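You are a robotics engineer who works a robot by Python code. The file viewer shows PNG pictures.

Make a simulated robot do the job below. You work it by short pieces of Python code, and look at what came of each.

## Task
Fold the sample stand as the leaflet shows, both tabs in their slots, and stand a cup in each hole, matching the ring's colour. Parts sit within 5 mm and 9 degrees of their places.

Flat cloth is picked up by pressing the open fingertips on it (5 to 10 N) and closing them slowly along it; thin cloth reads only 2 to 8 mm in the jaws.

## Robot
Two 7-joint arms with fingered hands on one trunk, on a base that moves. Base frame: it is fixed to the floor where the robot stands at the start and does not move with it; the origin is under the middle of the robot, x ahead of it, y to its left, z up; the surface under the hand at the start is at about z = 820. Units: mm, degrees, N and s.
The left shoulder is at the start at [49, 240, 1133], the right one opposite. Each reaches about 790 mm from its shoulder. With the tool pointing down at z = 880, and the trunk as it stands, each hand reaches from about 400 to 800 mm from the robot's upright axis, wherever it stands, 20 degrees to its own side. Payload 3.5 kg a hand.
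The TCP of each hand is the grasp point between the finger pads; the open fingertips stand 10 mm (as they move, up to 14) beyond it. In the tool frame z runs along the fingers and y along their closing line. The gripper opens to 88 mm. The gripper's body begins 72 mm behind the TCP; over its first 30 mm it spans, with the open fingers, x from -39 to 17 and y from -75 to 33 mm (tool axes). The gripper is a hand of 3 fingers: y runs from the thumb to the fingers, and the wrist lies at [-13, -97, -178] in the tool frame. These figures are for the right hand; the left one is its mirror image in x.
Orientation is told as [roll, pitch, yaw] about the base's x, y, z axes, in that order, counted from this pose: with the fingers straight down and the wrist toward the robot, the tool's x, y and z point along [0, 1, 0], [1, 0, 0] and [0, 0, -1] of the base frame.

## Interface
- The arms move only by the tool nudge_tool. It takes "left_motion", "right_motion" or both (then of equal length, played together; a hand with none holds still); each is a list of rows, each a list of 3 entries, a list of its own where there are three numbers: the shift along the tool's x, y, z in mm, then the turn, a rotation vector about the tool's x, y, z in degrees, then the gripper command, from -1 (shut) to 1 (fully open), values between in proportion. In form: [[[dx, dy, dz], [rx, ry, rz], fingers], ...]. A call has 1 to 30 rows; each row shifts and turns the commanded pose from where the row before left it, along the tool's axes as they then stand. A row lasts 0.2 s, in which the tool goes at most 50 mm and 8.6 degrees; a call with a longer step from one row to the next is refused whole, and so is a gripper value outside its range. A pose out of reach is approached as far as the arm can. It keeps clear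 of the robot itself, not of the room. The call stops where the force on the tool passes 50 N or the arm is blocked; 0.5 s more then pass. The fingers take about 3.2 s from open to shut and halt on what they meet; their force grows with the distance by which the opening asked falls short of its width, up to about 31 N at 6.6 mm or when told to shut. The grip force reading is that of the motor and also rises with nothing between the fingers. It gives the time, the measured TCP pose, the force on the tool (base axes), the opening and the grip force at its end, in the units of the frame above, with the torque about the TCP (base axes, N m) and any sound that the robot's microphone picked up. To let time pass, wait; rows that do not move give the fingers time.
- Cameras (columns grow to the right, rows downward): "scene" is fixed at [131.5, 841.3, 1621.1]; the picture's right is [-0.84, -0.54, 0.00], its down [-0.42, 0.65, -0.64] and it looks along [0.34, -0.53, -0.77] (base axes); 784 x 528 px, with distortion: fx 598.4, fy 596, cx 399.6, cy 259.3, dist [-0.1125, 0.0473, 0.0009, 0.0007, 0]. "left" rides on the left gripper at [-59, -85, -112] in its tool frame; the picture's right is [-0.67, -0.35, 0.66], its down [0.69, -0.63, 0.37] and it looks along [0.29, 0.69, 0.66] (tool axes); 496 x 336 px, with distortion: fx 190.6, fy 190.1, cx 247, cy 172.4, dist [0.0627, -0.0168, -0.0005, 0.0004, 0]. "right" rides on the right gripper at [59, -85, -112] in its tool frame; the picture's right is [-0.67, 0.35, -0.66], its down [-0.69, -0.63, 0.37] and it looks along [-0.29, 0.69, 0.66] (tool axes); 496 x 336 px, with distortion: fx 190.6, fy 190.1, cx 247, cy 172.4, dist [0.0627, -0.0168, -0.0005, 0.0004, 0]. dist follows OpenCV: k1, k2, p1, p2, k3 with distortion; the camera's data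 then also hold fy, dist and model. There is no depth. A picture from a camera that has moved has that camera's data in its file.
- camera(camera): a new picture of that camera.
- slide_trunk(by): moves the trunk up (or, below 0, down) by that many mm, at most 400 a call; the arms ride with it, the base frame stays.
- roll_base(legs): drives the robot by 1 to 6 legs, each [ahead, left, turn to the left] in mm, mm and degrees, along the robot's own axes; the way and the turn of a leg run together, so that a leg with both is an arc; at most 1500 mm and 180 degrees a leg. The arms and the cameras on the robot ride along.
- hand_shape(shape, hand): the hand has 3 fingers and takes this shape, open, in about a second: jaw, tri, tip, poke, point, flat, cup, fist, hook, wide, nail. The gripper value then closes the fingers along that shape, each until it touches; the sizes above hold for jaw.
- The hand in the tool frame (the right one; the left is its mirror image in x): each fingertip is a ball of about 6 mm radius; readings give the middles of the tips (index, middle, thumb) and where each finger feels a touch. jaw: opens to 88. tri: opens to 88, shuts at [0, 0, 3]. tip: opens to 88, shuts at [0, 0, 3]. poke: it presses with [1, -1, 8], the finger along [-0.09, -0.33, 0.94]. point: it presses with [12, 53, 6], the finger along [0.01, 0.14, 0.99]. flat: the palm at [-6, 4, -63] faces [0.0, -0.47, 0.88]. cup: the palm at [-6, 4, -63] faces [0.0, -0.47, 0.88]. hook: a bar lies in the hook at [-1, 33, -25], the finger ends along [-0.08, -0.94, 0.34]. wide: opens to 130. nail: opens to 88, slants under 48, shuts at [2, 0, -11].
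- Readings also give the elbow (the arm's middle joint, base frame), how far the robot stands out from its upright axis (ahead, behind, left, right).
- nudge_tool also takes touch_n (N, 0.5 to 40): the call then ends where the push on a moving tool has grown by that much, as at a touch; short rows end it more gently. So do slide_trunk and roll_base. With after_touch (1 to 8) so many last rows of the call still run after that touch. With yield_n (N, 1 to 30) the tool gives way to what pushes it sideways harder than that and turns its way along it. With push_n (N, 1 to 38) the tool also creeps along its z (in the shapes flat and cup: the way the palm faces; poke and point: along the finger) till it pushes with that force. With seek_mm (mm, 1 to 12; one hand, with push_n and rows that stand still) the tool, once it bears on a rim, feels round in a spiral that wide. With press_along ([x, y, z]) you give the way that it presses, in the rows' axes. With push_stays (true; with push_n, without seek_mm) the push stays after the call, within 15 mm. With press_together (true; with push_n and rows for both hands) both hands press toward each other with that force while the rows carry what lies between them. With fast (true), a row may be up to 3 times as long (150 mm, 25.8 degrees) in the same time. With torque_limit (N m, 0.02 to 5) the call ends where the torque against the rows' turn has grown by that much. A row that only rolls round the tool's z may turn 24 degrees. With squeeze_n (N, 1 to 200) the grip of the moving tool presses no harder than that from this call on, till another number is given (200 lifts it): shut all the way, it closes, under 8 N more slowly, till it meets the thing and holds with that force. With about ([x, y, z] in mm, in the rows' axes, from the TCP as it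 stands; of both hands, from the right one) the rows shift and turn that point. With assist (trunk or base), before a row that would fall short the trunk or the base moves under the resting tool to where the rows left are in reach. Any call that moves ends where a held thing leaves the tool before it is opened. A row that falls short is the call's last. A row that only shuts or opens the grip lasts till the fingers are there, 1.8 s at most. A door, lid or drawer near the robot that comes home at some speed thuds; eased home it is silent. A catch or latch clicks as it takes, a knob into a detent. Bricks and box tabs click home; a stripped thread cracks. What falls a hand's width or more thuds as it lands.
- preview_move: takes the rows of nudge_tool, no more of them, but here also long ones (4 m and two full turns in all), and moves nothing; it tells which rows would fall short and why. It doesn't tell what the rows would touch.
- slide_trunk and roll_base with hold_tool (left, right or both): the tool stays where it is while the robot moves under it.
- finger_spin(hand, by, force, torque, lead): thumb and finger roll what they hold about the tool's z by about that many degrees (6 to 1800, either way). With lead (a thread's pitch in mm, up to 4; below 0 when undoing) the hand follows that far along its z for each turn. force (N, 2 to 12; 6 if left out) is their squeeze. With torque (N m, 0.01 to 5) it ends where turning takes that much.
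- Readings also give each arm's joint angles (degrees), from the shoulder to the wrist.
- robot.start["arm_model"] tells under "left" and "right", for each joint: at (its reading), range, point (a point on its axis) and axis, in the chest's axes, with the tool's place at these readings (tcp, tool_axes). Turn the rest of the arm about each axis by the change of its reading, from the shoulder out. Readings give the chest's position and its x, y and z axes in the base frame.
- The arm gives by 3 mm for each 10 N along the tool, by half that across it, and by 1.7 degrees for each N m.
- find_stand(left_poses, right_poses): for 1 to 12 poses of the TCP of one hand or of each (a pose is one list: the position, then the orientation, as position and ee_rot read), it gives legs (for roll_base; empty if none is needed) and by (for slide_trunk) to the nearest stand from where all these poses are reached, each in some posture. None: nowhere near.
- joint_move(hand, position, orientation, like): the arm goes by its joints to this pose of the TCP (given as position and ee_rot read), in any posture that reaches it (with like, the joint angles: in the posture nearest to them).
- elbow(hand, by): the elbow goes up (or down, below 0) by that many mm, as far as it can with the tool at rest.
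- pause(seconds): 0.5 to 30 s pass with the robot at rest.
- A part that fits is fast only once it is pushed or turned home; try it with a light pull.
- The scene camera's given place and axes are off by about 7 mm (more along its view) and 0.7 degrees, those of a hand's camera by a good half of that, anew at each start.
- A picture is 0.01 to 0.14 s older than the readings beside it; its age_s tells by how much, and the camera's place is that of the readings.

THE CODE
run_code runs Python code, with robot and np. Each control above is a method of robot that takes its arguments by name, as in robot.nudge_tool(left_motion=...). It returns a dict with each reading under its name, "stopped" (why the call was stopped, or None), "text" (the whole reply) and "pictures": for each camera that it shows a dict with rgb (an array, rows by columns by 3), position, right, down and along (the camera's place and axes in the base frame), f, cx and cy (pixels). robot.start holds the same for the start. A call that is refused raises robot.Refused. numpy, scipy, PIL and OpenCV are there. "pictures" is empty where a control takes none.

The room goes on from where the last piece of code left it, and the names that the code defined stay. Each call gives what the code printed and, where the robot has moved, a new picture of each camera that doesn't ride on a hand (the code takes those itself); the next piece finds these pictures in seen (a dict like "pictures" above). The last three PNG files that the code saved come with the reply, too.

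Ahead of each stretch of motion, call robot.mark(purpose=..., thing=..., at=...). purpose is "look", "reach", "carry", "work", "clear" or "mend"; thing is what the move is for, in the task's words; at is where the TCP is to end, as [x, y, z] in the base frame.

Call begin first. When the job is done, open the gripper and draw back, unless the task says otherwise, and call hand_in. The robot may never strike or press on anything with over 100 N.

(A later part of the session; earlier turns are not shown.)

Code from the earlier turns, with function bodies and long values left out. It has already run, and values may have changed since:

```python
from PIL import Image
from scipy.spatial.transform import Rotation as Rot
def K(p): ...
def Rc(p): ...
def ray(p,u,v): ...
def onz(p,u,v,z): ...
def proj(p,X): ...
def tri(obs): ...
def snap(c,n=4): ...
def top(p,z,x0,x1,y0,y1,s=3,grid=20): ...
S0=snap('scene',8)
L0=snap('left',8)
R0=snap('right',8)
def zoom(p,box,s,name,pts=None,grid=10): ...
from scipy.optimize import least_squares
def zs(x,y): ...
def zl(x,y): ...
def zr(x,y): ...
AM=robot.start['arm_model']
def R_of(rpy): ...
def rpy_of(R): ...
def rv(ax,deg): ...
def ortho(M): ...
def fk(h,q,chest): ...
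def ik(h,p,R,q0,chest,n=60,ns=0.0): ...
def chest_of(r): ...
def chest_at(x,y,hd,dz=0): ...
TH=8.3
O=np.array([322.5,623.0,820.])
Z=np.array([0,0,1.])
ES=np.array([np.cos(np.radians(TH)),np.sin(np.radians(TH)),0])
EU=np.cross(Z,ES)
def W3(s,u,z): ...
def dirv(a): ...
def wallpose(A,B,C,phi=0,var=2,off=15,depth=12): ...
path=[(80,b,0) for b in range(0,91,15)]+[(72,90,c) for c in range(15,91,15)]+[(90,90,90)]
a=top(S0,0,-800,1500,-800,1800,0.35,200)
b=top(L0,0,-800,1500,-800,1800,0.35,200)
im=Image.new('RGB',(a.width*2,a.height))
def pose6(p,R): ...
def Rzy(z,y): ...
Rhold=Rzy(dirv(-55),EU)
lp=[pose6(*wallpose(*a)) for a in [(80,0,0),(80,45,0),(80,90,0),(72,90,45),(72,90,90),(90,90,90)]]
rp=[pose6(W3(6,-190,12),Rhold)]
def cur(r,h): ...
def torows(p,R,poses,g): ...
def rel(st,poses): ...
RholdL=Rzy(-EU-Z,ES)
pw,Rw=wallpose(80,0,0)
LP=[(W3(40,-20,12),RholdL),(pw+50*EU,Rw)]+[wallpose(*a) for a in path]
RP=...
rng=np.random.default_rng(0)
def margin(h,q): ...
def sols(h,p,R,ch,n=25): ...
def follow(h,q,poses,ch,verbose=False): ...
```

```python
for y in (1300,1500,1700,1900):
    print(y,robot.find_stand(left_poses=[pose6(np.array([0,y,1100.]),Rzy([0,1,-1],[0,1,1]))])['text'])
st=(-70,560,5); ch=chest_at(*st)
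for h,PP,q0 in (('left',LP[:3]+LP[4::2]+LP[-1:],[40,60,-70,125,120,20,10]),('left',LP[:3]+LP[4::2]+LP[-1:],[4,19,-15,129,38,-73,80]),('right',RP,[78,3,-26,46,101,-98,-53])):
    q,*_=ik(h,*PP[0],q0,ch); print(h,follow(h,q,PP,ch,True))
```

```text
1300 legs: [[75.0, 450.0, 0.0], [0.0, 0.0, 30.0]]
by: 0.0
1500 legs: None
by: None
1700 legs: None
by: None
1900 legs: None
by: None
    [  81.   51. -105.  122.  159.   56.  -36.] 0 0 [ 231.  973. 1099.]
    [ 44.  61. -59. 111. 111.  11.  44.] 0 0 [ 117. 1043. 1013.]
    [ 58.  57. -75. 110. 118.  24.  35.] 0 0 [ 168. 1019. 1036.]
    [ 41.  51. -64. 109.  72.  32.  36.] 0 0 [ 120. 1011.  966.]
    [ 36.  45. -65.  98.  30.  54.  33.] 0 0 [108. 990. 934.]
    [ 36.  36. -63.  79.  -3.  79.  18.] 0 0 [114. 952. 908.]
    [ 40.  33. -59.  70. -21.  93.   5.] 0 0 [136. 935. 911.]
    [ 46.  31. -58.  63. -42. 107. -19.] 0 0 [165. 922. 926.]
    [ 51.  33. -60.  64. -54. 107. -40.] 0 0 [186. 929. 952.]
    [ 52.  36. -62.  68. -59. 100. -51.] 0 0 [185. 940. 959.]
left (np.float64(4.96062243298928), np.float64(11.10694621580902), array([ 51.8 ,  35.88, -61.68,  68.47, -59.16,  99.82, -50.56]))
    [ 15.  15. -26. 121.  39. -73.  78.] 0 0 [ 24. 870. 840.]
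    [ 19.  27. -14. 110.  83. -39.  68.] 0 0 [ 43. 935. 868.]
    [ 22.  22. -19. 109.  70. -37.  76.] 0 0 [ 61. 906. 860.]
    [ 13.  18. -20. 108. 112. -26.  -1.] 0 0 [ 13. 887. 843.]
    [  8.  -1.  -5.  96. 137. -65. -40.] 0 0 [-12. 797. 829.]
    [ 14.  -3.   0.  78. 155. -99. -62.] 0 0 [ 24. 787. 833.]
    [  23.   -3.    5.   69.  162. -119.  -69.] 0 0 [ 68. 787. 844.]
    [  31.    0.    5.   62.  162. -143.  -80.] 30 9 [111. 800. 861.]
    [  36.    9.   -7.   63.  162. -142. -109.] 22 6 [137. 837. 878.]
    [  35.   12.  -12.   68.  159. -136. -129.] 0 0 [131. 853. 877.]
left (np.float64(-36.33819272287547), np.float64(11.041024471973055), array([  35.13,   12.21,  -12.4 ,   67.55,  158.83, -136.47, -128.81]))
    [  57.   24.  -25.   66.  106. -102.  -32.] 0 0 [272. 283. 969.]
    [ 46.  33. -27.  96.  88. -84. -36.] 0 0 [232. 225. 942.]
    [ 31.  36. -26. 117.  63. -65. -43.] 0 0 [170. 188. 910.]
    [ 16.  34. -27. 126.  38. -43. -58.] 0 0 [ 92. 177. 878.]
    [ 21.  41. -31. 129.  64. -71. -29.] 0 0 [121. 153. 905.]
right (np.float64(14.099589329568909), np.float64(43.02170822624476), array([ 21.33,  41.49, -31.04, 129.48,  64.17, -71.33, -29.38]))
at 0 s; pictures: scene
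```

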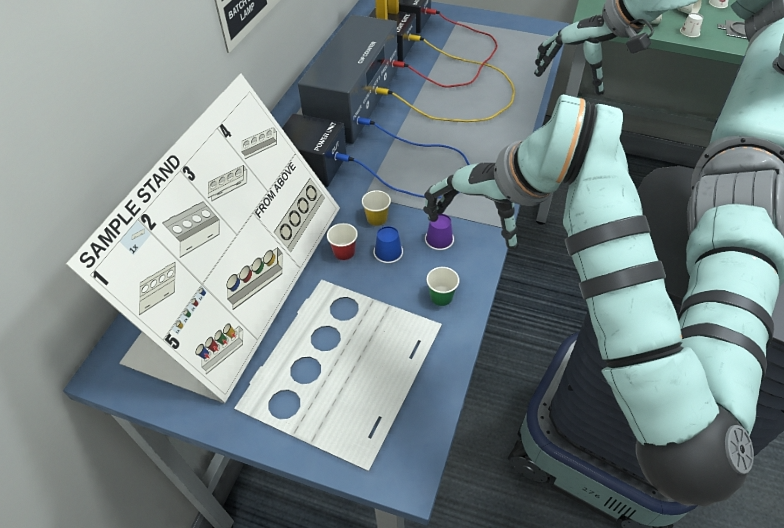

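```python
def mark(purpose,thing,at): robot.mark(purpose=purpose,thing=thing,at=[float(round(v,1)) for v in at])
mark('reach','sample stand',W3(40,-20,12))
r=robot.roll_base(legs=[[-90,560,0]])
print(r['text']); last=r
S1=snap('scene'); L1=snap('left'); R1=snap('right')
def big(p,name,s=3): Image.fromarray(p['rgb']).resize((p['rgb'].shape[1]*s,p['rgb'].shape[0]*s),Image.BICUBIC).save(name)
big(L1,'a.png'); big(R1,'b.png')
```

```text
t: 6.5
left_position: [273.5, 672.6, 1094.6]
left_ee_rot: [-0.2, 0.1, -0.1]
left_force: [-0.2, 0.0, -0.3]
left_ft_torque: [-0.02, 0.0, 0.0]
left_width: 87.3
left_gripper_force: 0.1
left_shape: jaw
left_fingertips: [[-4.6, 47.8, 2.0], [8.9, 49.6, 3.3], [0.3, -49.6, 1.8]]
left_joint angles: [-20.9, 82.1, 67.0, 136.3, 127.7, -109.3, 70.8]
left_elbow: [-24.6, 827.8, 1123.9]
right_position: [295.1, 308.1, 1086.5]
right_ee_rot: [-0.1, 0.1, 0.0]
right_force: [-0.1, 0.2, -0.1]
right_ft_torque: [-0.02, -0.01, 0.02]
right_width: 87.9
right_gripper_force: 0.1
right_shape: jaw
right_fingertips: [[6.2, 48.9, 2.2], [-8.9, 50.1, 2.9], [0.2, -50.4, 1.2]]
right_joint angles: [126.0, 39.2, -74.5, 127.9, -132.3, 114.7, -101.7]
right_elbow: [287.4, 24.7, 1313.8]
trunk travel left (down, up): [-213.0, 242.0]
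robot x, y, heading: [-42.7, 291.4, 0.0]
stands out: [412.0, 239.0, 609.0, 323.0]
chest position: [-28.0, 288.8, 1136.5]
chest axes: [[0.9877, -0.0011, -0.1563], [0.0009, 1.0, -0.0016], [0.1563, 0.0014, 0.9877]]
stops so far: 1
stopped in leg 1: the robot was blocked (the scanner: something stands in the base's way); the commanded pose is now the measured one
at 7 s; pictures: scene, a.png, b.png
```

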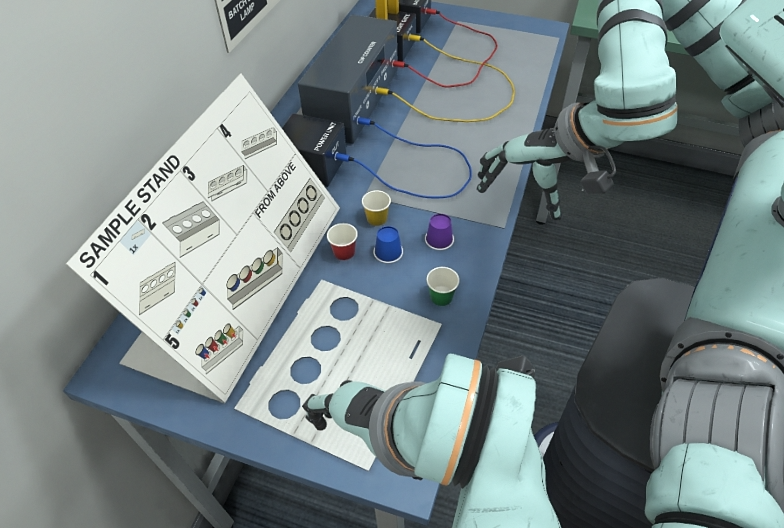

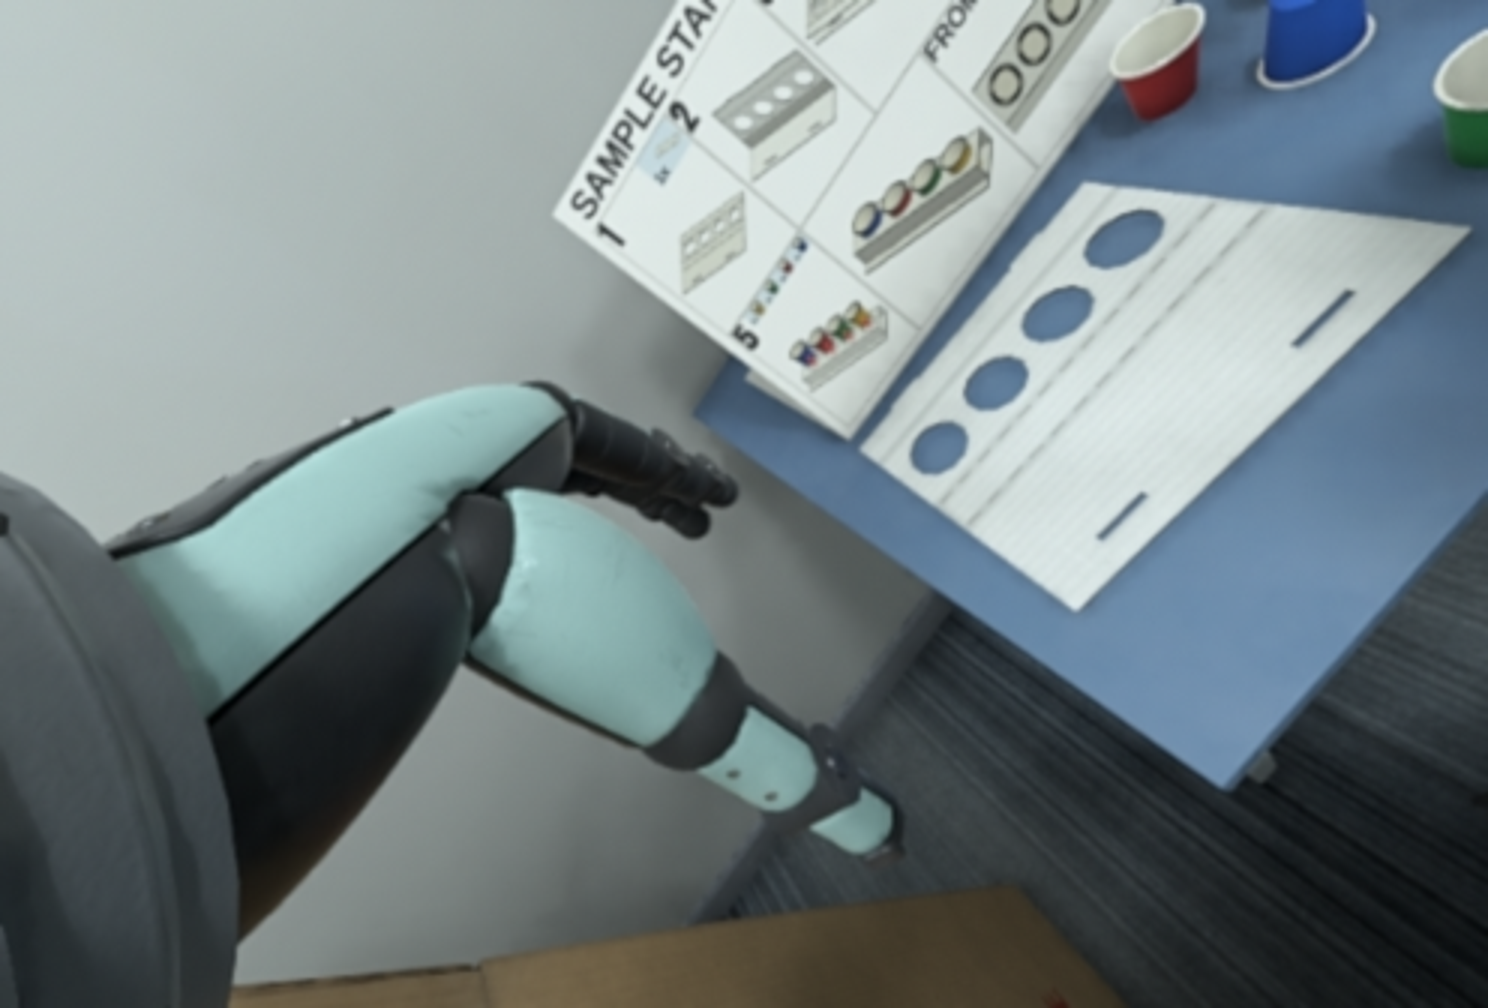

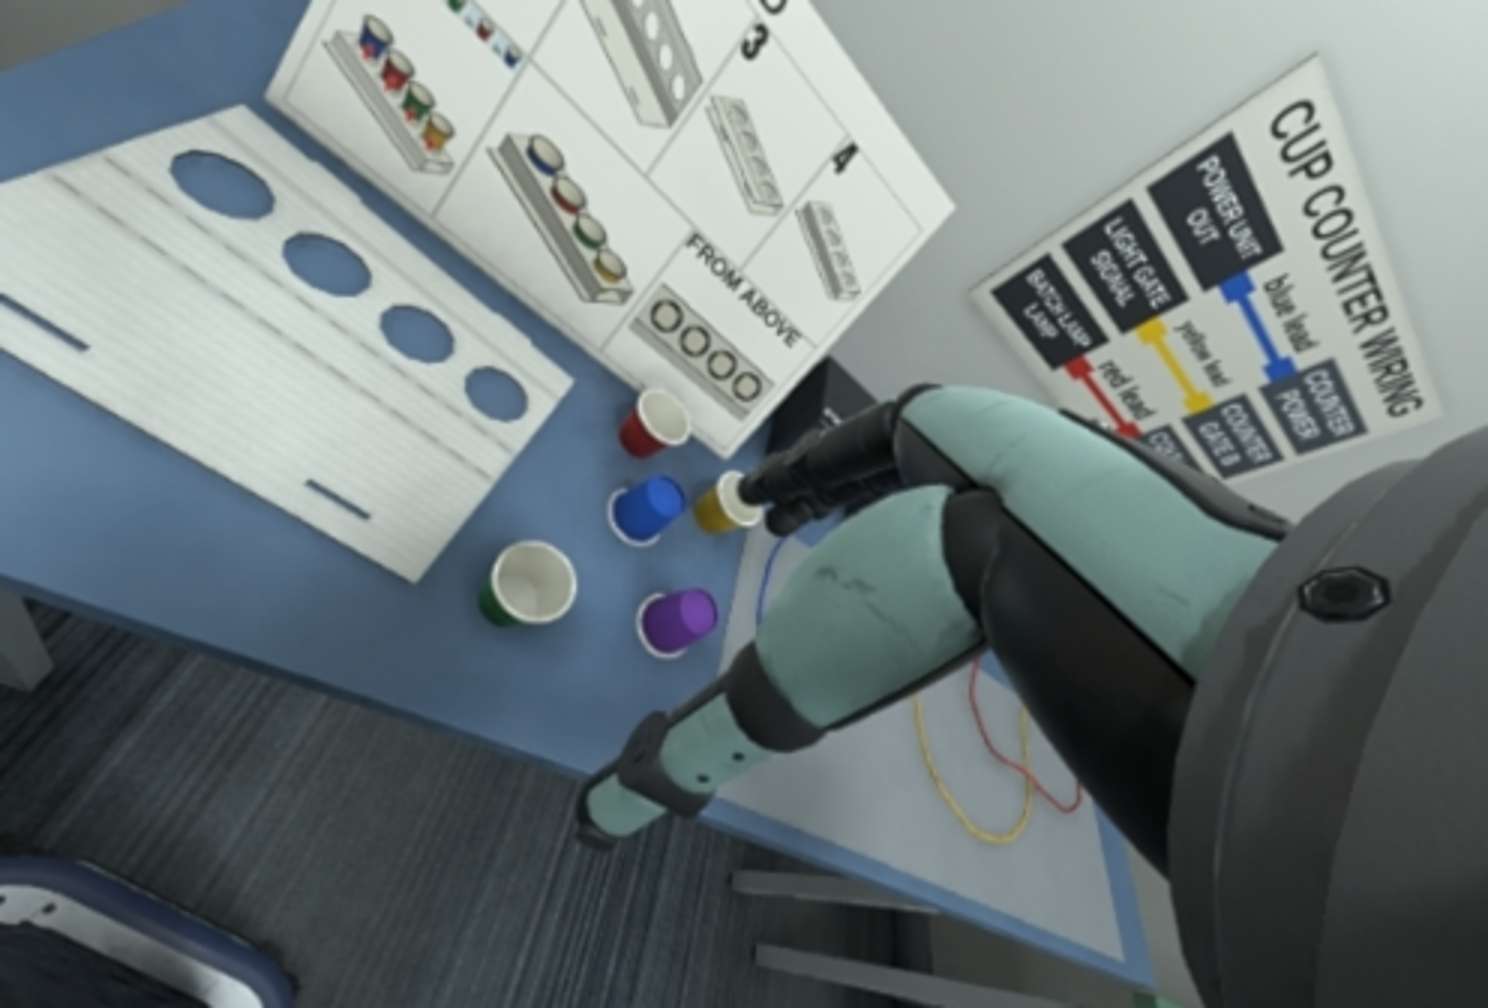

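```python
c=onz(L1,1015/3,884/3,0); c2=onz(L1,1135/3,1006/3,0); print(c,c2)
for u,v in [(480,965),(230,985)]:
    d=ray(L1,u/3,v/3); o=L1['position']; t=np.linalg.norm((c-o)[:2])/np.linalg.norm(d[:2]); print(o+d*t)
print('wall',onz(L1,950/3,610/3,0),onz(L1,720/3,915/3,0))
print('table corner',onz(L1,1227/3,790/3,820),onz(L1,693/3,412/3,820),'foot',onz(L1,1265/3,775/3,20),onz(R1,35/3,680/3,20))
zoom(L1,(60,250,420,336),4,'a.png',grid=20)
```

```text
[ 329.64 1018.47    0.  ] [145.09 964.88   0.  ]
[ 325.46 1019.91  967.21]
[ 333.34 1017.15 1093.97]
wall [776.44 804.53   0.  ] [ 568.1  1667.25    0.  ]
table corner [222.12 629.47 820.  ] [791.36 767.64 820.  ] foot [286.38 607.84  20.  ] [296.64 607.18  20.  ]
at 7 s; pictures: a.png
```

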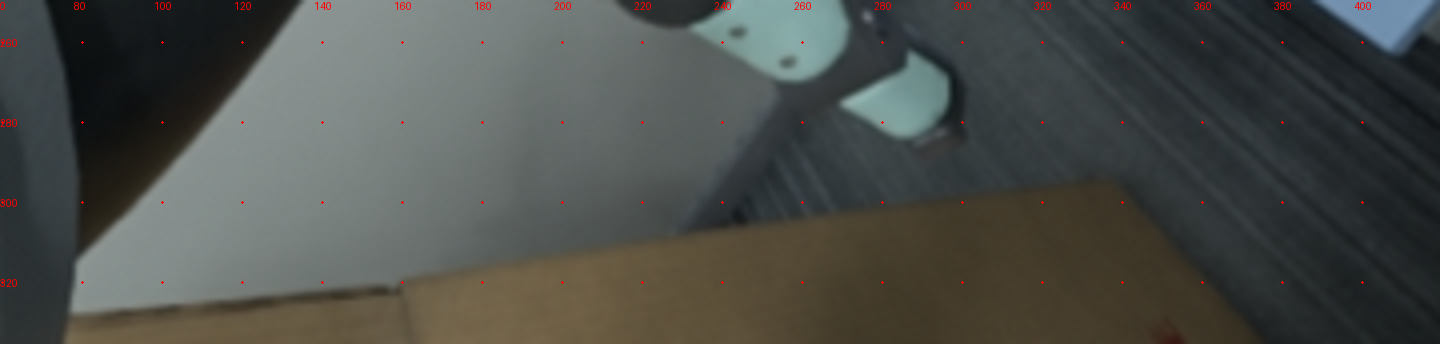

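```python
NC=np.array([np.sin(np.radians(15)),-np.cos(np.radians(15)),0])
def carton(p): return (np.array(p)-[330,1015,0])@NC
def setframe(o,th):
    global O,TH,ES,EU
    O=np.array(o,float); TH=th; ES=np.array([np.cos(np.radians(TH)),np.sin(np.radians(TH)),0]); EU=np.cross(Z,ES)
def follow2(h,q,poses,ch,verbose=False):
    m=999; mc=999; m6=0
    for p,R in poses:
        x,Rx,_,_=fk(h,q,ch); r=Rot.from_matrix(R@Rx.T).as_rotvec()
        n=int(max(np.linalg.norm(p-x)/40,np.degrees(np.linalg.norm(r))/16))+1
        for t in np.linspace(0,1,n+1)[1:]:
            q,e1,e2,pts=ik(h,x+(p-x)*t,Rot.from_rotvec(r*t).as_matrix()@Rx,q,ch,n=25,ns=.05)
            m=min(m,margin(h,q)-e1-e2); mc=min(mc,carton(pts[3])-72); m6=max(m6,abs(q[5]))
        if verbose: print('   ',q.round(),round(e1),round(e2),pts[3].round(),round(carton(pts[3])-72))
    return round(m),round(mc),round(m6)
pth=[(80,0,0),(80,30,0),(80,60,0),(80,90,0),(72,90,30),(72,90,60),(72,90,90),(90,90,90)]
for o,th in [((322.5,623,820),8.3),((300,622,820),33)]:
    setframe(o,th)
    for st in [(-43,291,0),(-60,400,0),(0,400,10),(-120,400,0),(-60,460,5),(10,470,13),(-140,450,0)]:
        ch=chest_at(*st); PP=[wallpose(*a,phi=12) for a in pth]
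        for q0 in ([45,30,-50,80,-55,100,-50],[70,50,-90,80,-25,100,-50]):
            q,e1,e2,_=ik('left',*PP[-1],q0,ch)
            print(th,st,q.round(),round(e1),follow2('left',q,PP[::-1],ch))
setframe((322.5,623,820),8.3)
```

```text
8.3 (-43, 291, 0) [ 42.  67. -58.  62. -81. 139. -82.] 0 (-483, 33, 162)
8.3 (-43, 291, 0) [ 61.  70. -95.  62. -58. 130. -90.] 0 (-1098, 131, 162)
8.3 (-60, 400, 0) [ 42.  60. -54.  75. -68. 114. -55.] 0 (24, -22, 140)
8.3 (-60, 400, 0) [ 64.  65. -94.  76. -42. 105. -68.] 0 (21, -6, 143)
8.3 (0, 400, 10) [ 46.  55. -58.  81. -71. 111. -51.] 0 (31, -39, 133)
8.3 (0, 400, 10) [ 68.  60. -95.  82. -44. 101. -63.] 0 (29, -24, 135)
8.3 (-120, 400, 0) [ 53.  51. -60.  54. -75. 128. -65.] 0 (-375, -20, 162)
8.3 (-120, 400, 0) [ 67.  54. -93.  55. -49. 121. -74.] 0 (-362, -21, 162)
8.3 (-60, 460, 5) [ 49.  50. -58.  75. -68. 107. -45.] 0 (37, -70, 127)
8.3 (-60, 460, 5) [ 69.  54. -93.  76. -39.  97. -59.] 0 (35, -54, 129)
8.3 (10, 470, 13) [ 48.  47. -60.  86. -69. 100. -38.] 0 (30, -87, 116)
8.3 (10, 470, 13) [ 70.  51. -95.  87. -39.  87. -53.] 0 (30, -75, 117)
8.3 (-140, 450, 0) [ 56.  45. -60.  52. -73. 122. -59.] 0 (-1100, 25, 162)
8.3 (-140, 450, 0) [ 69.  48. -92.  52. -45. 116. -68.] 0 (-332, -66, 162)
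33 (-43, 291, 0) [ 14.  76. -37.  83. -51. 101. -56.] 0 (33, 39, 130)
33 (-43, 291, 0) [ 51.  85. -93.  84. -25.  97. -75.] 0 (25, 50, 139)
33 (-60, 400, 0) [ 18.  69. -37.  97. -49.  79. -37.] 0 (22, -63, 101)
33 (-60, 400, 0) [ 54.  80. -91.  98. -15.  73. -62.] 0 (22, -45, 111)
33 (0, 400, 10) [ 24.  65. -43. 101. -55.  78. -33.] 0 (19, -69, 99)
33 (0, 400, 10) [ 58.  75. -93. 102. -21.  69. -57.] 0 (18, -61, 106)
33 (-120, 400, 0) [ 29.  63. -41.  84. -53.  85. -36.] 0 (32, -57, 106)
33 (-120, 400, 0) [ 58.  73. -90.  85. -18.  79. -59.] 0 (31, -43, 113)
33 (-60, 460, 5) [ 28.  59. -44.  99. -55.  70. -25.] 0 (22, -81, 89)
33 (-60, 460, 5) [ 59.  69. -91. 100. -14.  61. -52.] 0 (21, -93, 97)
33 (10, 470, 13) [ 29.  57. -49. 108. -59.  66. -20.] 0 (16, -89, 85)
33 (10, 470, 13) [ 61.  66. -93. 108. -17.  54. -49.] 0 (15, -108, 91)
33 (-140, 450, 0) [ 34.  57. -43.  84. -54.  79. -29.] 0 (33, -68, 98)
33 (-140, 450, 0) [ 61.  67. -89.  85. -15.  72. -53.] 0 (32, -75, 105)
at 7 s; pictures: none, as the robot has not moved
```

```python
def wallpose(A,B,C,phi=10,psi=18,off=15,depth=12):
    c=W3(90.5,-depth,2)+28.5*dirv(A)+72*dirv(A+B); Wd=A+B+C
    y=-dirv(Wd+90)
    z=-EU*np.cos(np.radians(phi))+dirv(Wd)*np.sin(np.radians(phi))
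    R=np.array([np.cross(y,z),y,z]).T@rv([1,0,0],psi)
    return c+off*dirv(Wd),R
p,R=wallpose(90,90,90); print(R@[0,.6,.8],p+R@[13,-97,-178])
for o,th,phi,psi in [((322.5,623,820),8.3,10,20),((322.5,623,820),8.3,0,20),((315,628,820),22,8,15)]:
    setframe(o,th); print(th,phi,psi)
    for st in [(-43,291,0),(20,310,13),(0,350,8),(20,360,13),(-30,370,5)]:
        ch=chest_at(*st); PP=[wallpose(*a,phi=phi,psi=psi) for a in pth]
        for q0 in ([45,50,-60,80,-55,100,-50],[25,30,-20,80,150,-100,-140]):
            q,e1,e2,_=ik('left',*PP[-1],q0,ch)
            print(st,q.round(),round(e1),follow2('left',q,PP[::-1],ch,st==(0,350,8) and phi==10))
setframe((322.5,623,820),8.3)
```

```text
[-0.19 -0.97 -0.16] [351.39 811.12 882.9 ]
8.3 10 20
(-43, 291, 0) [ 28.  76. -52.  77. -49. 105. -65.] 0 (35, 72, 129)
(-43, 291, 0) [  12.   49.    1.   76.  162. -134. -137.] 54 (-1203, 38, 162)
(20, 310, 13) [ 37.  68. -57.  85. -55. 100. -56.] 0 (46, 43, 118)
(20, 310, 13) [  19.   45.  -11.   83.  162. -129. -136.] 32 (-651, 35, 151)
    [ 33.  70. -54.  91. -50.  90. -51.] 0 0 [ 104.  870. 1028.] 9
    [ 37.  69. -56.  88. -47.  98. -37.] 0 0 [ 120.  867. 1034.] 16
    [ 40.  67. -61.  83. -41. 106. -17.] 0 0 [ 133.  860. 1026.] 26
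    [ 40.  65. -65.  80. -32. 107.   7.] 0 0 [ 136.  856. 1018.] 31
    [ 39.  65. -67.  80. -24. 105.  25.] 0 0 [ 131.  855. 1012.] 31
    [ 41.  70. -70.  86.  -8.  93.  56.] 0 0 [ 128.  866. 1037.] 19
    [ 47.  73. -76.  89.   6.  81.  87.] 0 0 [ 136.  871. 1061.] 17
    [ 55.  73. -84.  88.  14.  71. 119.] 0 0 [ 155.  868. 1080.] 25
(0, 350, 8) [ 33.  70. -54.  91. -50.  90. -51.] 0 (53, 9, 107)
    [  14.   41.   -6.   90.  162. -123. -136.] 6 2 [ 58. 792. 903.] 73
    [  18.   42.   -7.   86.  162. -127. -115.] 41 12 [ 79. 796. 911.] 74
    [  19.   42.   -8.   80.  162. -131.  -85.] 82 23 [ 87. 795. 911.] 78
    [  18.   35.   -0.   77.  162. -132.  -52.] 86 25 [ 83. 768. 889.] 102
    [  15.   25.    9.   78.  162. -132.  -28.] 63 19 [ 74. 730. 864.] 137
    [  16.   16.   20.   85.  162. -122.    4.] 13 4 [ 80. 690. 848.] 177
    [  16.   20.   16.   88.  154. -103.   25.] 0 0 [ 82. 709. 856.] 159
    [ 19.  26.  11.  86. 145. -91.  48.] 0 0 [ 93. 734. 870.] 138
(0, 350, 8) [  14.   42.   -7.   90.  162. -121. -138.] 7 (-109, 73, 133)
(20, 360, 13) [ 36.  66. -56.  92. -53.  89. -47.] 0 (52, 0, 105)
(20, 360, 13) [  18.   43.  -15.   91.  162. -116. -141.] 1 (-92, 58, 132)
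(-30, 370, 5) [ 33.  69. -53.  90. -49.  88. -49.] 0 (53, -1, 105)
(-30, 370, 5) [  15.   44.  -10.   89.  162. -113. -143.] 1 (-82, 52, 133)
8.3 0 20
(-43, 291, 0) [ 28.  70. -53.  69. -51. 117. -77.] 0 (41, 67, 123)
(-43, 291, 0) [  15.   57.  -10.   65.  162. -141. -143.] 128 (-1114, 42, 162)
(20, 310, 13) [ 36.  63. -57.  77. -55. 110. -67.] 0 (44, 33, 114)
(20, 310, 13) [  21.   46.  -15.   75.  162. -134. -141.] 80 (-170, 75, 137)
(0, 350, 8) [ 31.  65. -53.  84. -49. 100. -62.] 0 (46, 1, 104)
(0, 350, 8) [  14.   38.   -5.   82.  162. -130. -138.] 42 (-89, 82, 131)
(20, 360, 13) [ 34.  61. -55.  85. -51.  98. -58.] 0 (45, -11, 101)
(20, 360, 13) [  17.   35.   -9.   84.  162. -128. -137.] 33 (-74, 80, 129)
(-30, 370, 5) [ 31.  64. -52.  83. -47.  97. -60.] 0 (46, -11, 101)
(-30, 370, 5) [  15.   34.   -1.   82.  162. -130. -135.] 28 (-64, 79, 131)
22 8 15
(-43, 291, 0) [ 20.  78. -47.  81. -40.  97. -64.] 0 (46, 54, 118)
(-43, 291, 0) [   6.   42.   13.   80.  162. -131. -134.] 31 (-175, 100, 141)
(20, 310, 13) [ 30.  71. -52.  89. -48.  92. -54.] 0 (48, 20, 108)
(20, 310, 13) [  12.   40.   -1.   87.  162. -125. -135.] 14 (-114, 101, 134)
(0, 350, 8) [ 24.  72. -49.  95. -43.  82. -50.] 0 (42, -12, 99)
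(0, 350, 8) [   7.   46.   -7.   94.  162. -107. -147.] 0 (-63, 56, 128)
(20, 360, 13) [ 28.  69. -51.  96. -46.  81. -46.] 0 (40, -24, 95)
(20, 360, 13) [  11.   43.  -11.   95.  159. -107. -145.] 0 (-51, 53, 126)
(-30, 370, 5) [ 24.  71. -47.  94. -41.  79. -48.] 0 (42, -25, 95)
(-30, 370, 5) [   8.   44.   -6.   93.  159. -103. -147.] 0 (-41, 44, 126)
at 7 s; pictures: none, as the robot has not moved
```

```python
from scipy.ndimage import map_coordinates
def corr(p,c):
    q=dict(p); M=Rot.from_rotvec(c[:3],degrees=True).as_matrix()@Rc(p)
    q['right'],q['down'],q['along']=M; q['position']=np.array(p['position'])+Rc(p).T@c[3:6]; return q
def blank_pts(b):
    x,y,th,z,Lu,Ls,hs,pitch,hr,ss,sw,su=b
    es=np.array([np.cos(np.radians(th)),np.sin(np.radians(th)),0]); eu=np.cross(Z,es); o=np.array([x,y,z])
    Pp=[];N=[]
    for t in np.linspace(.04,.96,16):
        Pp+=[(0,-t*Lu),(t*Ls,0),(t*Ls,-Lu)]; N+=[(-1,0),(0,1),(0,-1)]
    for t in [.04,.08,.12,.35,.4,.45,.5,.55,.6,.65,.88,.92,.96]: Pp.append((Ls,-t*Lu)); N.append((1,0))
    for k in range(4):
        for a in np.radians(np.arange(7.5,360,15)):
            Pp.append((hs+hr*np.cos(a),-Lu/2+(1.5-k)*pitch+hr*np.sin(a))); N.append((-np.cos(a),-np.sin(a)))
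    Pp=np.array(Pp);N=np.array(N)
    return o+Pp[:,:1]*es+Pp[:,1:]*eu,N[:,:1]*es+N[:,1:]*eu
def find_edges(p,X,N,w=4,thr=45):
    uv=proj(p,X); T=proj(p,X+np.cross(Z,N)*.5)-uv; n=np.c_[T[:,1],-T[:,0]]; n/=np.linalg.norm(n,axis=1)[:,None]+1e-9
    n*=np.sign(np.sum(n*(proj(p,X+N*.5)-uv),1))[:,None]
    ts=np.arange(-w-2,w+2.01,.1); g=p['rgb'][...,0].astype(float); Hh,Ww=g.shape
    Q=uv[:,None]+n[:,None]*ts[None,:,None]
    pr=map_coordinates(g,[Q[...,1],Q[...,0]],order=3,mode='nearest')
    d=pr[:,:-16]-pr[:,16:]; d[:,:12]=0; d[:,-12:]=0; i=d.argmax(1); t=ts[i+8]
    ok=(d.max(1)>thr)&(uv[:,0]>6)&(uv[:,0]<Ww-6)&(uv[:,1]>6)&(uv[:,1]<Hh-6)&(np.abs(t)<w-.05)
    return uv+n*t[:,None],n,ok
views=[(S0,0),(L0,1),(L1,1),(R0,2),(R1,2)]
b0=np.array([323,622,8.3,823,262,219,155,62.5,23.3,18,5,60.])
x=np.r_[b0,np.zeros(21),np.zeros(6*len(views))]
def camv(x,i): return corr(views[i][0],x[12+7*views[i][1]:18+7*views[i][1]]+x[33+6*i:39+6*i])
for w in (5,3,2,1.5):
    X,N=blank_pts(x[:12]); E=[find_edges(camv(x,i),X,N,w,30) for i in range(len(views))]
    def res(x):
        X,N=blank_pts(x[:12]); out=[]
        for i,(e,n,ok) in enumerate(E): out.append((np.sum((proj(camv(x,i),X)-e)*n,1)+x[18+7*views[i][1]])[ok]/.4)
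        out.append((x[:12]-b0)/[50,50,10,3,20,20,20,5,5,1,1,1]); out.append(x[12:33]/np.r_[.5,.5,.5,5,5,8,.3,[.3,.3,.3,2.5,2.5,4,.3]*2]); out.append(x[33:]/np.tile([.08,.08,.08,.5,.5,.5],len(views)))
        return np.concatenate(out)
    s=least_squares(res,x,loss='soft_l1',f_scale=1.5); x=s.x; print(w,[e[2].sum() for e in E],np.median(np.abs(s.fun))*.4)
print(x[:12]); print(x[12:33].reshape(3,7)); print(x[33:].reshape(-1,6))
XC=x.copy()
a=top(camv(x,0),x[3],300,600,340,680,2.3); b=top(camv(x,4),x[3],300,600,340,680,2.3)
im=Image.new('RGB',(a.width*2,a.height)); im.paste(a,(0,0)); im.paste(b,(a.width,0)); im.save('a.png')
```

```text
5 [np.int64(157), np.int64(129), np.int64(157), np.int64(13), np.int64(146)] 0.09778910739764438
3 [np.int64(157), np.int64(120), np.int64(157), np.int64(18), np.int64(147)] 0.052234012380637344
2 [np.int64(157), np.int64(115), np.int64(157), np.int64(19), np.int64(147)] 0.052277165211714896
1.5 [np.int64(157), np.int64(115), np.int64(157), np.int64(18), np.int64(147)] 0.049131936677640486
[325.87 623.48   7.85 823.16 260.11 218.36 155.1   61.97  23.23  18.     5.    60.  ]
[[-0.06  0.19 -0.59  2.57  0.82  4.68 -0.04]
 [ 0.3  -0.08  0.1  -1.58  2.98  6.31  0.08]
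 [ 0.2  -0.23  0.04  4.02  1.23 -0.01  0.03]]
[[-0.    0.   -0.01  0.02  0.01  0.02]
 [-0.    0.01  0.02 -0.02 -0.03  0.09]
 [ 0.02 -0.01 -0.01 -0.03  0.12 -0.02]
 [ 0.01  0.02  0.02 -0.08  0.05 -0.03]
 [ 0.01 -0.03 -0.02  0.2  -0.01  0.03]]
at 7 s; pictures: a.png
```

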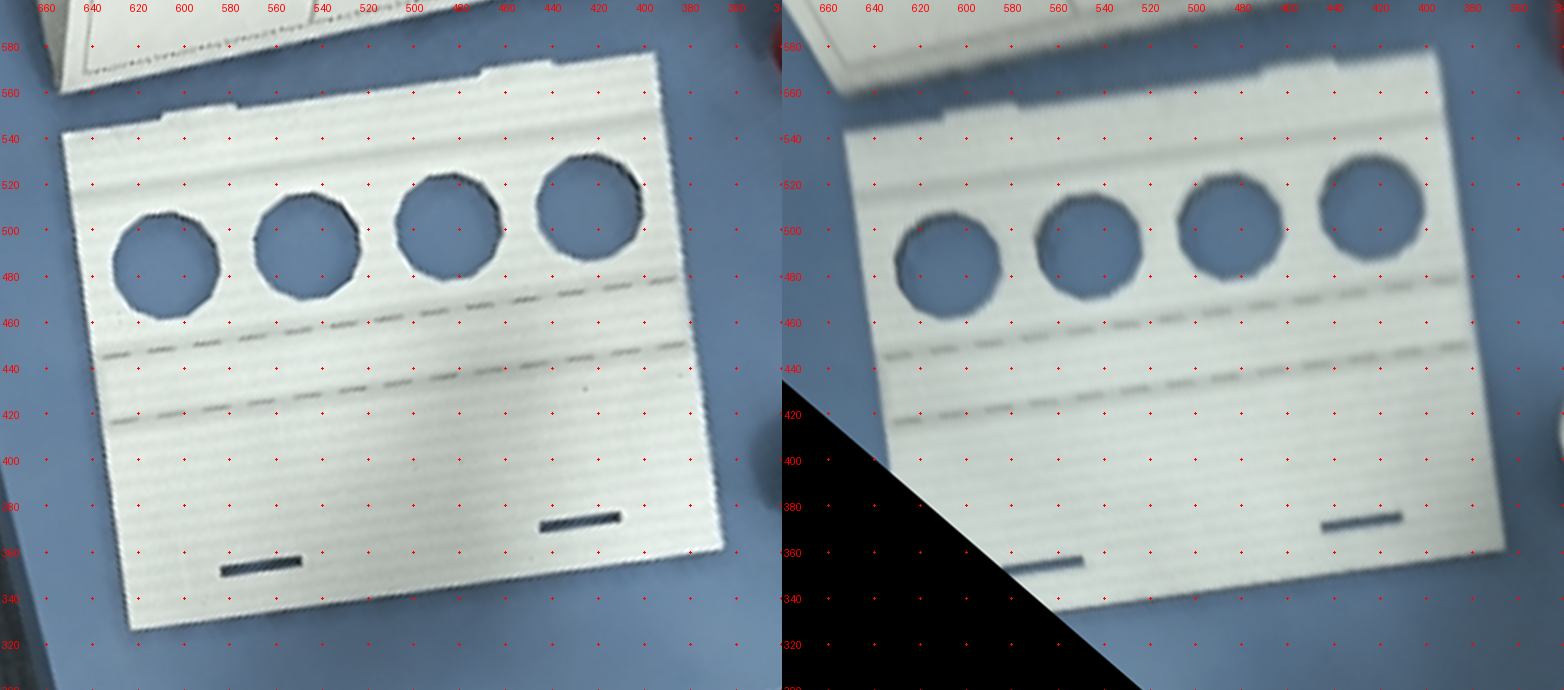

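```python
setframe((XC[0],XC[1],820),XC[2])
def samp(p,X): 
    uv=proj(p,X); return map_coordinates(p['rgb'][...,0].astype(float),[uv[...,1],uv[...,0]],order=3,mode='nearest')
import matplotlib; matplotlib.use('Agg'); import matplotlib.pyplot as plt
fig,ax=plt.subplots(3,1,figsize=(16,10))
ss=np.arange(-8,230,.2)
for i in (0,2,4):
    c=camv(XC,i)
    for k,us in enumerate((np.arange(-135,-125,1.),np.arange(-206,-190,1.))):
        ax[k].plot(ss,samp(c,O+ss[:,None,None]*ES+us[None,:,None]*EU+3.1*Z).mean(1))
    uu=np.arange(-265,5,.2)
    if i==0:
        for s_ in (20,220): ax[2].plot(uu,samp(c,O+s_*ES+uu[:,None]*EU+3.1*Z))
for a in ax[:2]: a.set_xticks(np.arange(0,230,5)); a.grid()
ax[2].set_xticks(np.arange(-260,5,10)); ax[2].grid()
plt.tight_layout(); plt.savefig('a.png'); plt.close()
yl=rv(Z,-80)@ES
RholdL=Rzy(-Z,yl)@rv([0,1,0],20)@rv([0,0,1],-2)
print(RholdL[:,2],[ (RholdL@np.array(t)).round(1) for t in last['left_fingertips']])
pHL=W3(50,-62,12)
print(robot.preview_move(left_motion=torows(*cur(last,'left'),[(pHL+50*Z,RholdL),(pHL,RholdL)],1))['text'])
print(follow2('left',np.array(last['left_joint angles']),[(pHL+50*Z,RholdL)],chest_of(last),True))
```

```text
Traceback (most recent call last):
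  File "code15", line 5, in <module>
    import matplotlib; matplotlib.use('Agg'); import matplotlib.pyplot as plt
    ^^^^^^^^^^^^^^^^^
ModuleNotFoundError: No module named 'matplotlib'
at 7 s; pictures: none, as the robot has not moved
```

```python
from scipy.signal import find_peaks
ss=np.arange(-8,230,.1)
for i in (0,2,4):
    c=camv(XC,i)
    for k,us in enumerate((np.arange(-135,-125,1.),np.arange(-206,-190,1.))):
        pr=samp(c,O+ss[:,None,None]*ES+us[None,:,None]*EU+3.1*Z).mean(1)
        print(i,k,'dips',ss[find_peaks(-pr,prominence=8)[0]],'edges',ss[find_peaks(np.abs(np.gradient(pr)),height=2,distance=20)[0]])
uu=np.arange(-265,5,.1)
for s_ in (20,220):
    pr=samp(camv(XC,0),O+s_*ES+uu[:,None]*EU+3.1*Z); print(s_,uu[find_peaks(np.abs(np.gradient(pr)),height=3,distance=20)[0]])
yl=rv(Z,-80)@ES
RholdL=Rzy(-Z,yl)@rv([0,1,0],20)@rv([0,0,1],-2)
print(RholdL[:,2],[ (RholdL@np.array(t)).round(1) for t in last['left_fingertips']])
pHL=W3(50,-62,12)
print(robot.preview_move(left_motion=torows(*cur(last,'left'),[(pHL+50*Z,RholdL),(pHL,RholdL)],1))['text'])
print(follow2('left',np.array(last['left_joint angles']),[(pHL+50*Z,RholdL)],chest_of(last),True))
```

```text
0 0 dips [ -1.8   9.5  90.8 119.3 190.7] edges [  0.1  89.7  92.  118.2 120.4 218.2]
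0 1 dips [ -1.6   9.6  20.6  90.7 119.3 150.6 190.1] edges [ -0.   17.9  22.4 221.3]
2 0 dips [ 90.4 119.5 190.4] edges [-0.3]
2 1 dips [ 20.2  90.5 119.6 151.9 189.8] edges [-0.1 17.9 22.2]
4 0 dips [ 90.4 119.3 190.2] edges [ -0.  218.4]
4 1 dips [ 20.3  90.4 119.3 159.8 189.6] edges [ -0.1  18.   22.3 221.5]
20 [-259.9 -217.8 -182.4  -77.8  -42.5   -0.1]
220 [-215.  -184.2  -77.   -44. ]
[ 0.33  0.1  -0.94] [array([ 12.7, -46.3,  -2.9]), array([ 25.7, -43.5,   0.5]), array([-15.9,  47. ,  -2.2])]
every row is in reach
left fingertips at the last pose, as now bent (base frame): [[395.0, 521.0, 831.0], [408.0, 525.0, 835.0], [366.0, 616.0, 833.0]]
    [ 12.  64.  -5. 125.  94. -72. -21.] 0 0 [ 65. 795. 999.] 72
(5, 19, 101)
at 7 s; pictures: scene
```

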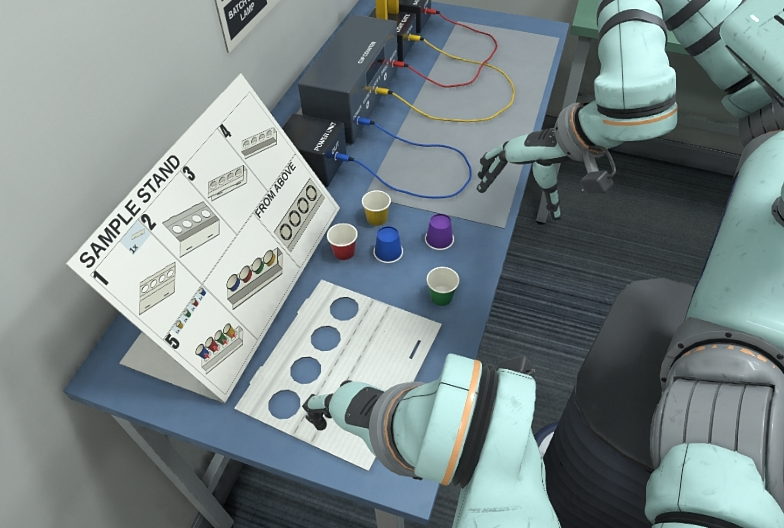

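```python
from scipy.spatial.transform import Slerp
from scipy.ndimage import gaussian_filter1d
G={'left':1.0,'right':1.0}; CMD={}
def gw(w): return float(np.clip(w/44-1,-1,1))
def su(p): d=np.asarray(p)-O; return np.stack([d@ES,d@EU,d@Z],-1)
def dense(start,way,vmax,wmax,rnd=0):
    Ps=[start]+list(way); c=[0]
    for (p0,R0_),(p1,R1_) in zip(Ps,Ps[1:]):
        c.append(c[-1]+max(np.linalg.norm(p1-p0)/vmax,np.degrees(Rot.from_matrix(R0_.T@R1_).magnitude())/wmax,1e-3))
    c=np.array(c); sl=Slerp(c,Rot.from_matrix([R for p,R in Ps])); Pp=np.array([p for p,R in Ps])
    def f(t):
        t=float(np.clip(t,0,1))*c[-1]; w=min(rnd/vmax,t,c[-1]-t); tt=t+np.linspace(-w,w,9)
        return np.array([np.interp(tt,c,Pp[:,k]).mean() for k in range(3)]),sl(t).as_matrix()
    return f,c[-1]
def ease(n):
    v=np.minimum(1,np.minimum(np.arange(n)+1,n-np.arange(n))/2.5); return np.cumsum(v)/v.sum()
def brief(r,hs=('left','right')):
    for h in hs:
        f=np.array(r[h+'_force'])
        print(h,'suz',su(r[h+'_position']).round(1),'rot',r[h+'_ee_rot'],'Fsuz',np.array([f@ES,f@EU,f[2]]).round(1),'T',r[h+'_ft_torque'],'w',r[h+'_width'],'gf',r[h+'_gripper_force'],'q',np.round(r[h+'_joint angles']),'tips',r[h+'_fingertips'])
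    print('t',r['t'],'carton gap',round(carton(r['left_elbow'])-72),'stopped',r['stopped'])
    known=('t:','left_position','left_ee','left_force','left_ft','left_width','left_gripper_f','left_shape','left_fingertips','left_joint','left_elbow','trunk travel','robot x','stands out','chest ')
    for l in r['text'].split('\n'):
        if not l.replace('right_','left_').startswith(known): print('  >',l)
def plan(left=None,right=None,gl=None,gr=None,vmax=40,wmax=8,rnd=0,cmd=False,nmin=1):
    W={h:w for h,w in (('left',left),('right',right)) if w is not None}; gs={'left':gl,'right':gr}
    st={h:(CMD[h] if (cmd is True or cmd==h) else cur(last,h)) for h in W}
    D={h:dense(st[h],W[h],vmax,wmax,rnd) for h in W}; Lm=max(d[1] for d in D.values()); n=nmin
    while np.diff(np.r_[0,ease(n)]).max()*Lm>1: n+=1
    ts=ease(n); out={}
    for h in W:
        g1=G[h] if gs[h] is None else gs[h]
        out[h+'_motion']=torows(*st[h],[D[h][0](t) for t in ts],g1)
    return out,W,n
def go(left=None,right=None,gl=None,gr=None,vmax=40,wmax=8,rnd=0,cmd=False,nmin=1,still=0,check=True,**kw):
    global last
    rows,W,n=plan(left,right,gl,gr,vmax,wmax,rnd,cmd,nmin)
    for k in rows: rows[k]+=[[[0,0,0],[0,0,0],rows[k][-1][2]]]*still
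    n+=still
    if check:
        t=robot.preview_move(**{k:v[:30] for k,v in rows.items()})['text']
        if 'fall short' in t: raise RuntimeError(t)
    for i in range(0,n,30):
        last=robot.nudge_tool(**{k:v[i:i+30] for k,v in rows.items()},**kw)
        if last['stopped']: break
    for h in W:
        G[h]=rows[h+'_motion'][-1][2]; CMD[h]=cur(last,h) if last['stopped'] else W[h][-1]
    brief(last); return last
RholdL=Rzy(-Z,yl)@rv([0,1,0],20)@rv([0,0,1],-0.8)
print([ (RholdL@np.array(t)).round(1) for t in last['left_fingertips']])
mark('reach','sample stand',pHL)
go(left=[(pHL+25*Z,RholdL)])
L2=snap('left'); big(L2,'a.png')
```

```text
[array([ 11.8, -46.5,  -3.2]), array([ 24.8, -44. ,   0.2]), array([-15. ,  47.3,  -1.8])]
left suz [ 49.4 -60.2  39.7] rot [20.3, -0.2, -71.5] Fsuz [-0.4  0.8 -0.4] T [-0.02, -0.01, 0.0] w 87.7 gf 0.1 q [ 10.  51.   1. 124.  93. -85. -23.] tips [[-4.6, 47.8, 2.0], [8.9, 49.6, 3.3], [0.3, -49.6, 1.8]]
right suz [ -73.6 -308.2  266.5] rot [-0.1, 0.1, 0.0] Fsuz [-0.7 -0.5 -0.8] T [0.0, 0.02, 0.01] w 87.9 gf 0.1 q [ 126.   39.  -74.  128. -132.  115. -102.] tips [[6.2, 48.9, 2.2], [-8.9, 50.1, 2.9], [0.2, -50.4, 1.2]]
t 9.8 carton gap 103 stopped None
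  > left joints allow a turn about the tool's z of: [240.0, -110.0]
  > stops so far: 1
at 10 s; pictures: scene, a.png
```

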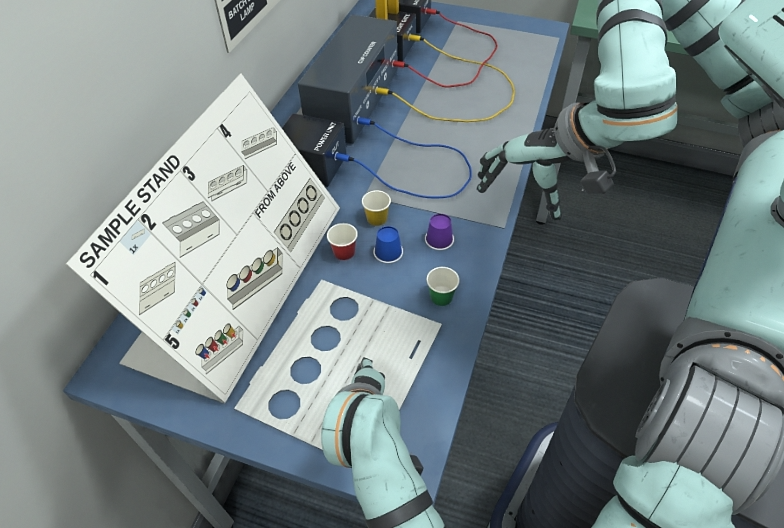

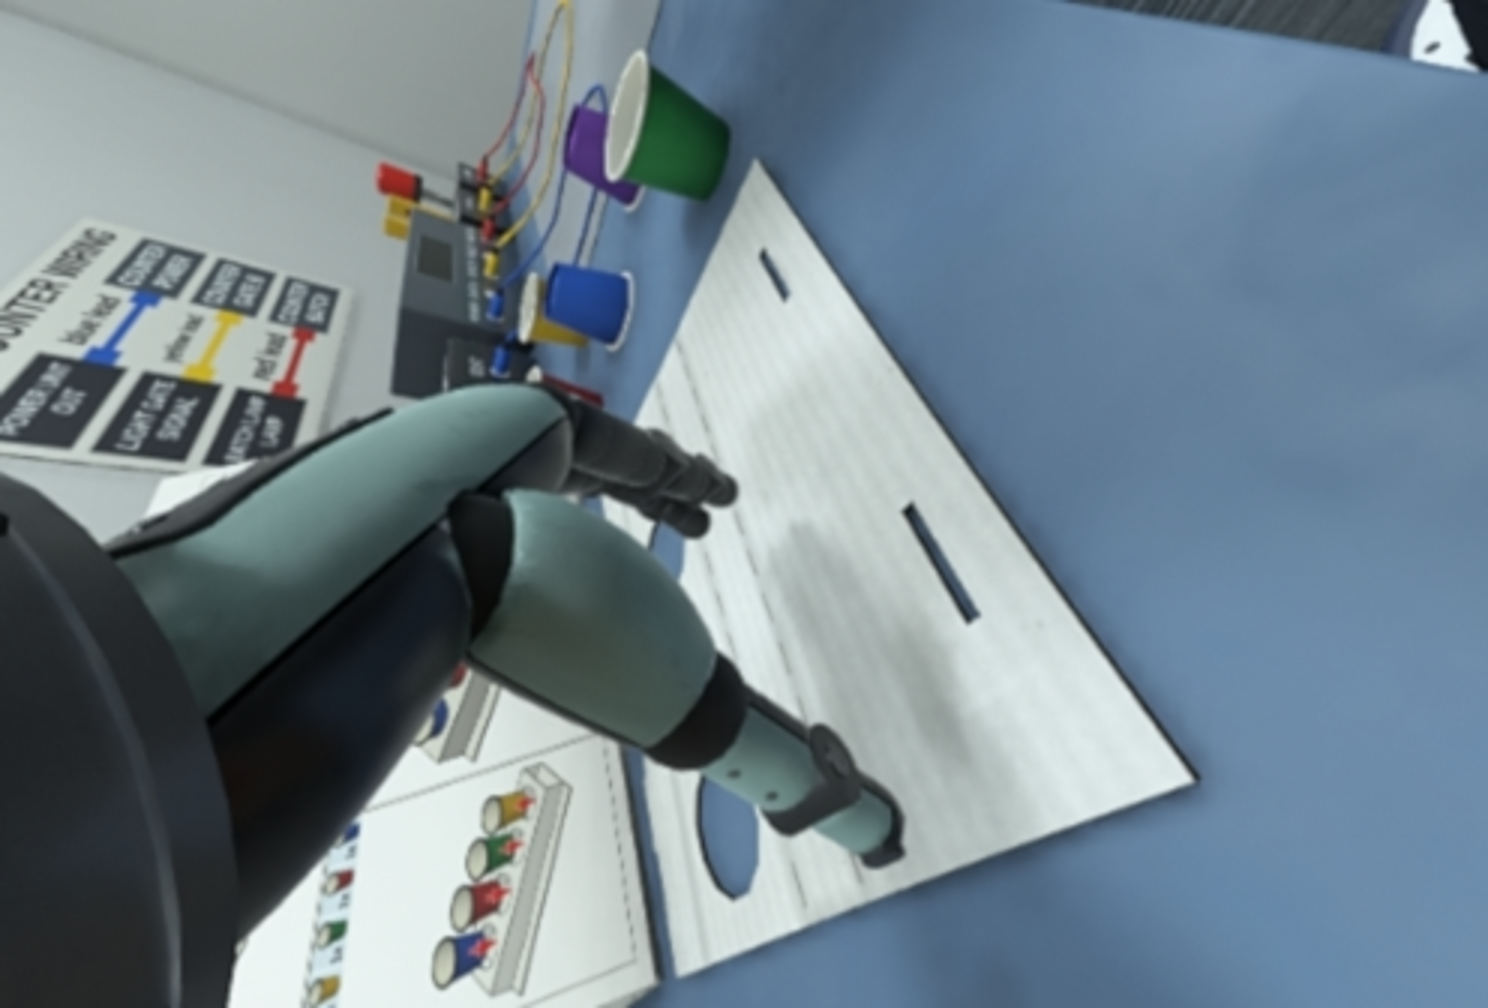

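```python
UB=-192.0
RP=[(W3(155,UB,60),Rzy(-Z,EU)),(W3(155,UB,5),Rzy(-Z,EU))]+[(W3(90.5,UB,2)+64*dirv(a),Rzy(dirv(-90+.68*a),EU)) for a in (35,70,105)]+[(W3(8,-140,10),Rzy(dirv(-55),EU))]
for st in [(0,315,12)]:
    ch=chest_at(*st)
    print('same branch',follow('right',np.array(last['right_joint angles']),RP,ch,True))
    q,*_=ik('right',*RP[0],[57,24,-25,66,106,-102,-32],ch); print(follow('right',q,RP,ch,True))
    q0=np.array(last['right_joint angles'])
    for t in np.linspace(0,1,9):
        x_,R_,pts,_=fk('right',q0+(q-q0)*t,ch); print(x_.round(),R_[:,2].round(2),pts[3].round())
print(robot.preview_move(right_motion=torows(*cur(last,'right'),[(rv(Z,-12)@(p-[0,315,0])+[-42.7,291.4,0],rv(Z,-12)@R) for p,R in RP],1))['text'])
```

```text
[  87.   32.  -76.   73.  -90.   58. -170.] 35 62 [ 425.  111. 1105.]
    [  82.   28.  -77.   68.  -90.   55. -170.] 37 66 [ 419.  121. 1072.]
    [ 108.   35. -114.   99. -142.   20. -151.] 0 0 [ 423.  123. 1203.]
    [ 114.   31. -119.  120. -162.   61. -132.] 82 29 [ 414.  153. 1229.]
    [ 155.  -21. -145.  123. -162.   94.  -71.] 103 39 [ 198.  374. 1273.]
    [ 159.  -21. -143.  123. -162.   66.  -40.] 120 46 [ 184.  374. 1282.]
same branch (np.float64(-164.67083986140278), np.float64(16.448773660770776), array([ 158.55,  -21.  , -142.81,  122.63, -162.  ,   65.97,  -39.67]))
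    [ 63.  18. -35.  78.  97. -94.  -7.] 0 0 [381. 128. 982.]
    [ 60.  17. -39.  74.  93. -86. -15.] 0 0 [370. 126. 965.]
    [ 55.  25. -46.  99.  68. -77.  -7.] 0 0 [364.  83. 956.]
    [ 48.  26. -52. 116.  37. -76.  -0.] 0 0 [339.  61. 928.]
    [ 37.  25. -62. 122.  -3. -69.  -2.] 0 0 [287.  45. 887.]
    [ 37.  11. -56. 117.  35. -89.   5.] 0 0 [268. 113. 871.]
(np.float64(21.541643061459496), np.float64(68.9856279746063), array([ 36.82,  10.83, -56.24, 116.57,  34.56, -88.67,   5.21]))
[ 328.  403. 1090.] [ 0.  0. -1.] [ 381.  127. 1315.]
[ 244.  452. 1078.] [-0.55  0.14 -0.83] [ 400.  134. 1277.]
[ 178.  506. 1141.] [-0.9   0.34 -0.28] [ 414.  140. 1236.]
[ 199.  558. 1249.] [-0.74  0.53  0.41] [ 423.  143. 1192.]
[ 322.  590. 1318.] [-0.08  0.63  0.77] [ 426.  144. 1148.]
[ 484.  590. 1279.] [0.64 0.57 0.52] [ 422.  143. 1103.]
[ 587.  558. 1141.] [ 0.9   0.39 -0.17] [ 413.  140. 1059.]
[583. 509. 984.] [ 0.59  0.18 -0.79] [ 398.  137. 1017.]
[506. 454. 880.] [ 0.  0. -1.] [377. 132. 977.]
right hand would fall short: row 4, 5, 6 (row 4: joint 5, 7 at its end (1 is at the shoulder); short by 18.0 mm and 11.0 degrees; another posture of the arm reaches the last pose; with assist the robot looks for a place from which the rows are in reach)
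right fingertips at the last pose, as now bent (base frame): [[338.0, 433.0, 827.0], [350.0, 433.0, 835.0], [335.0, 334.0, 831.0]]
at 10 s; pictures: scene
```

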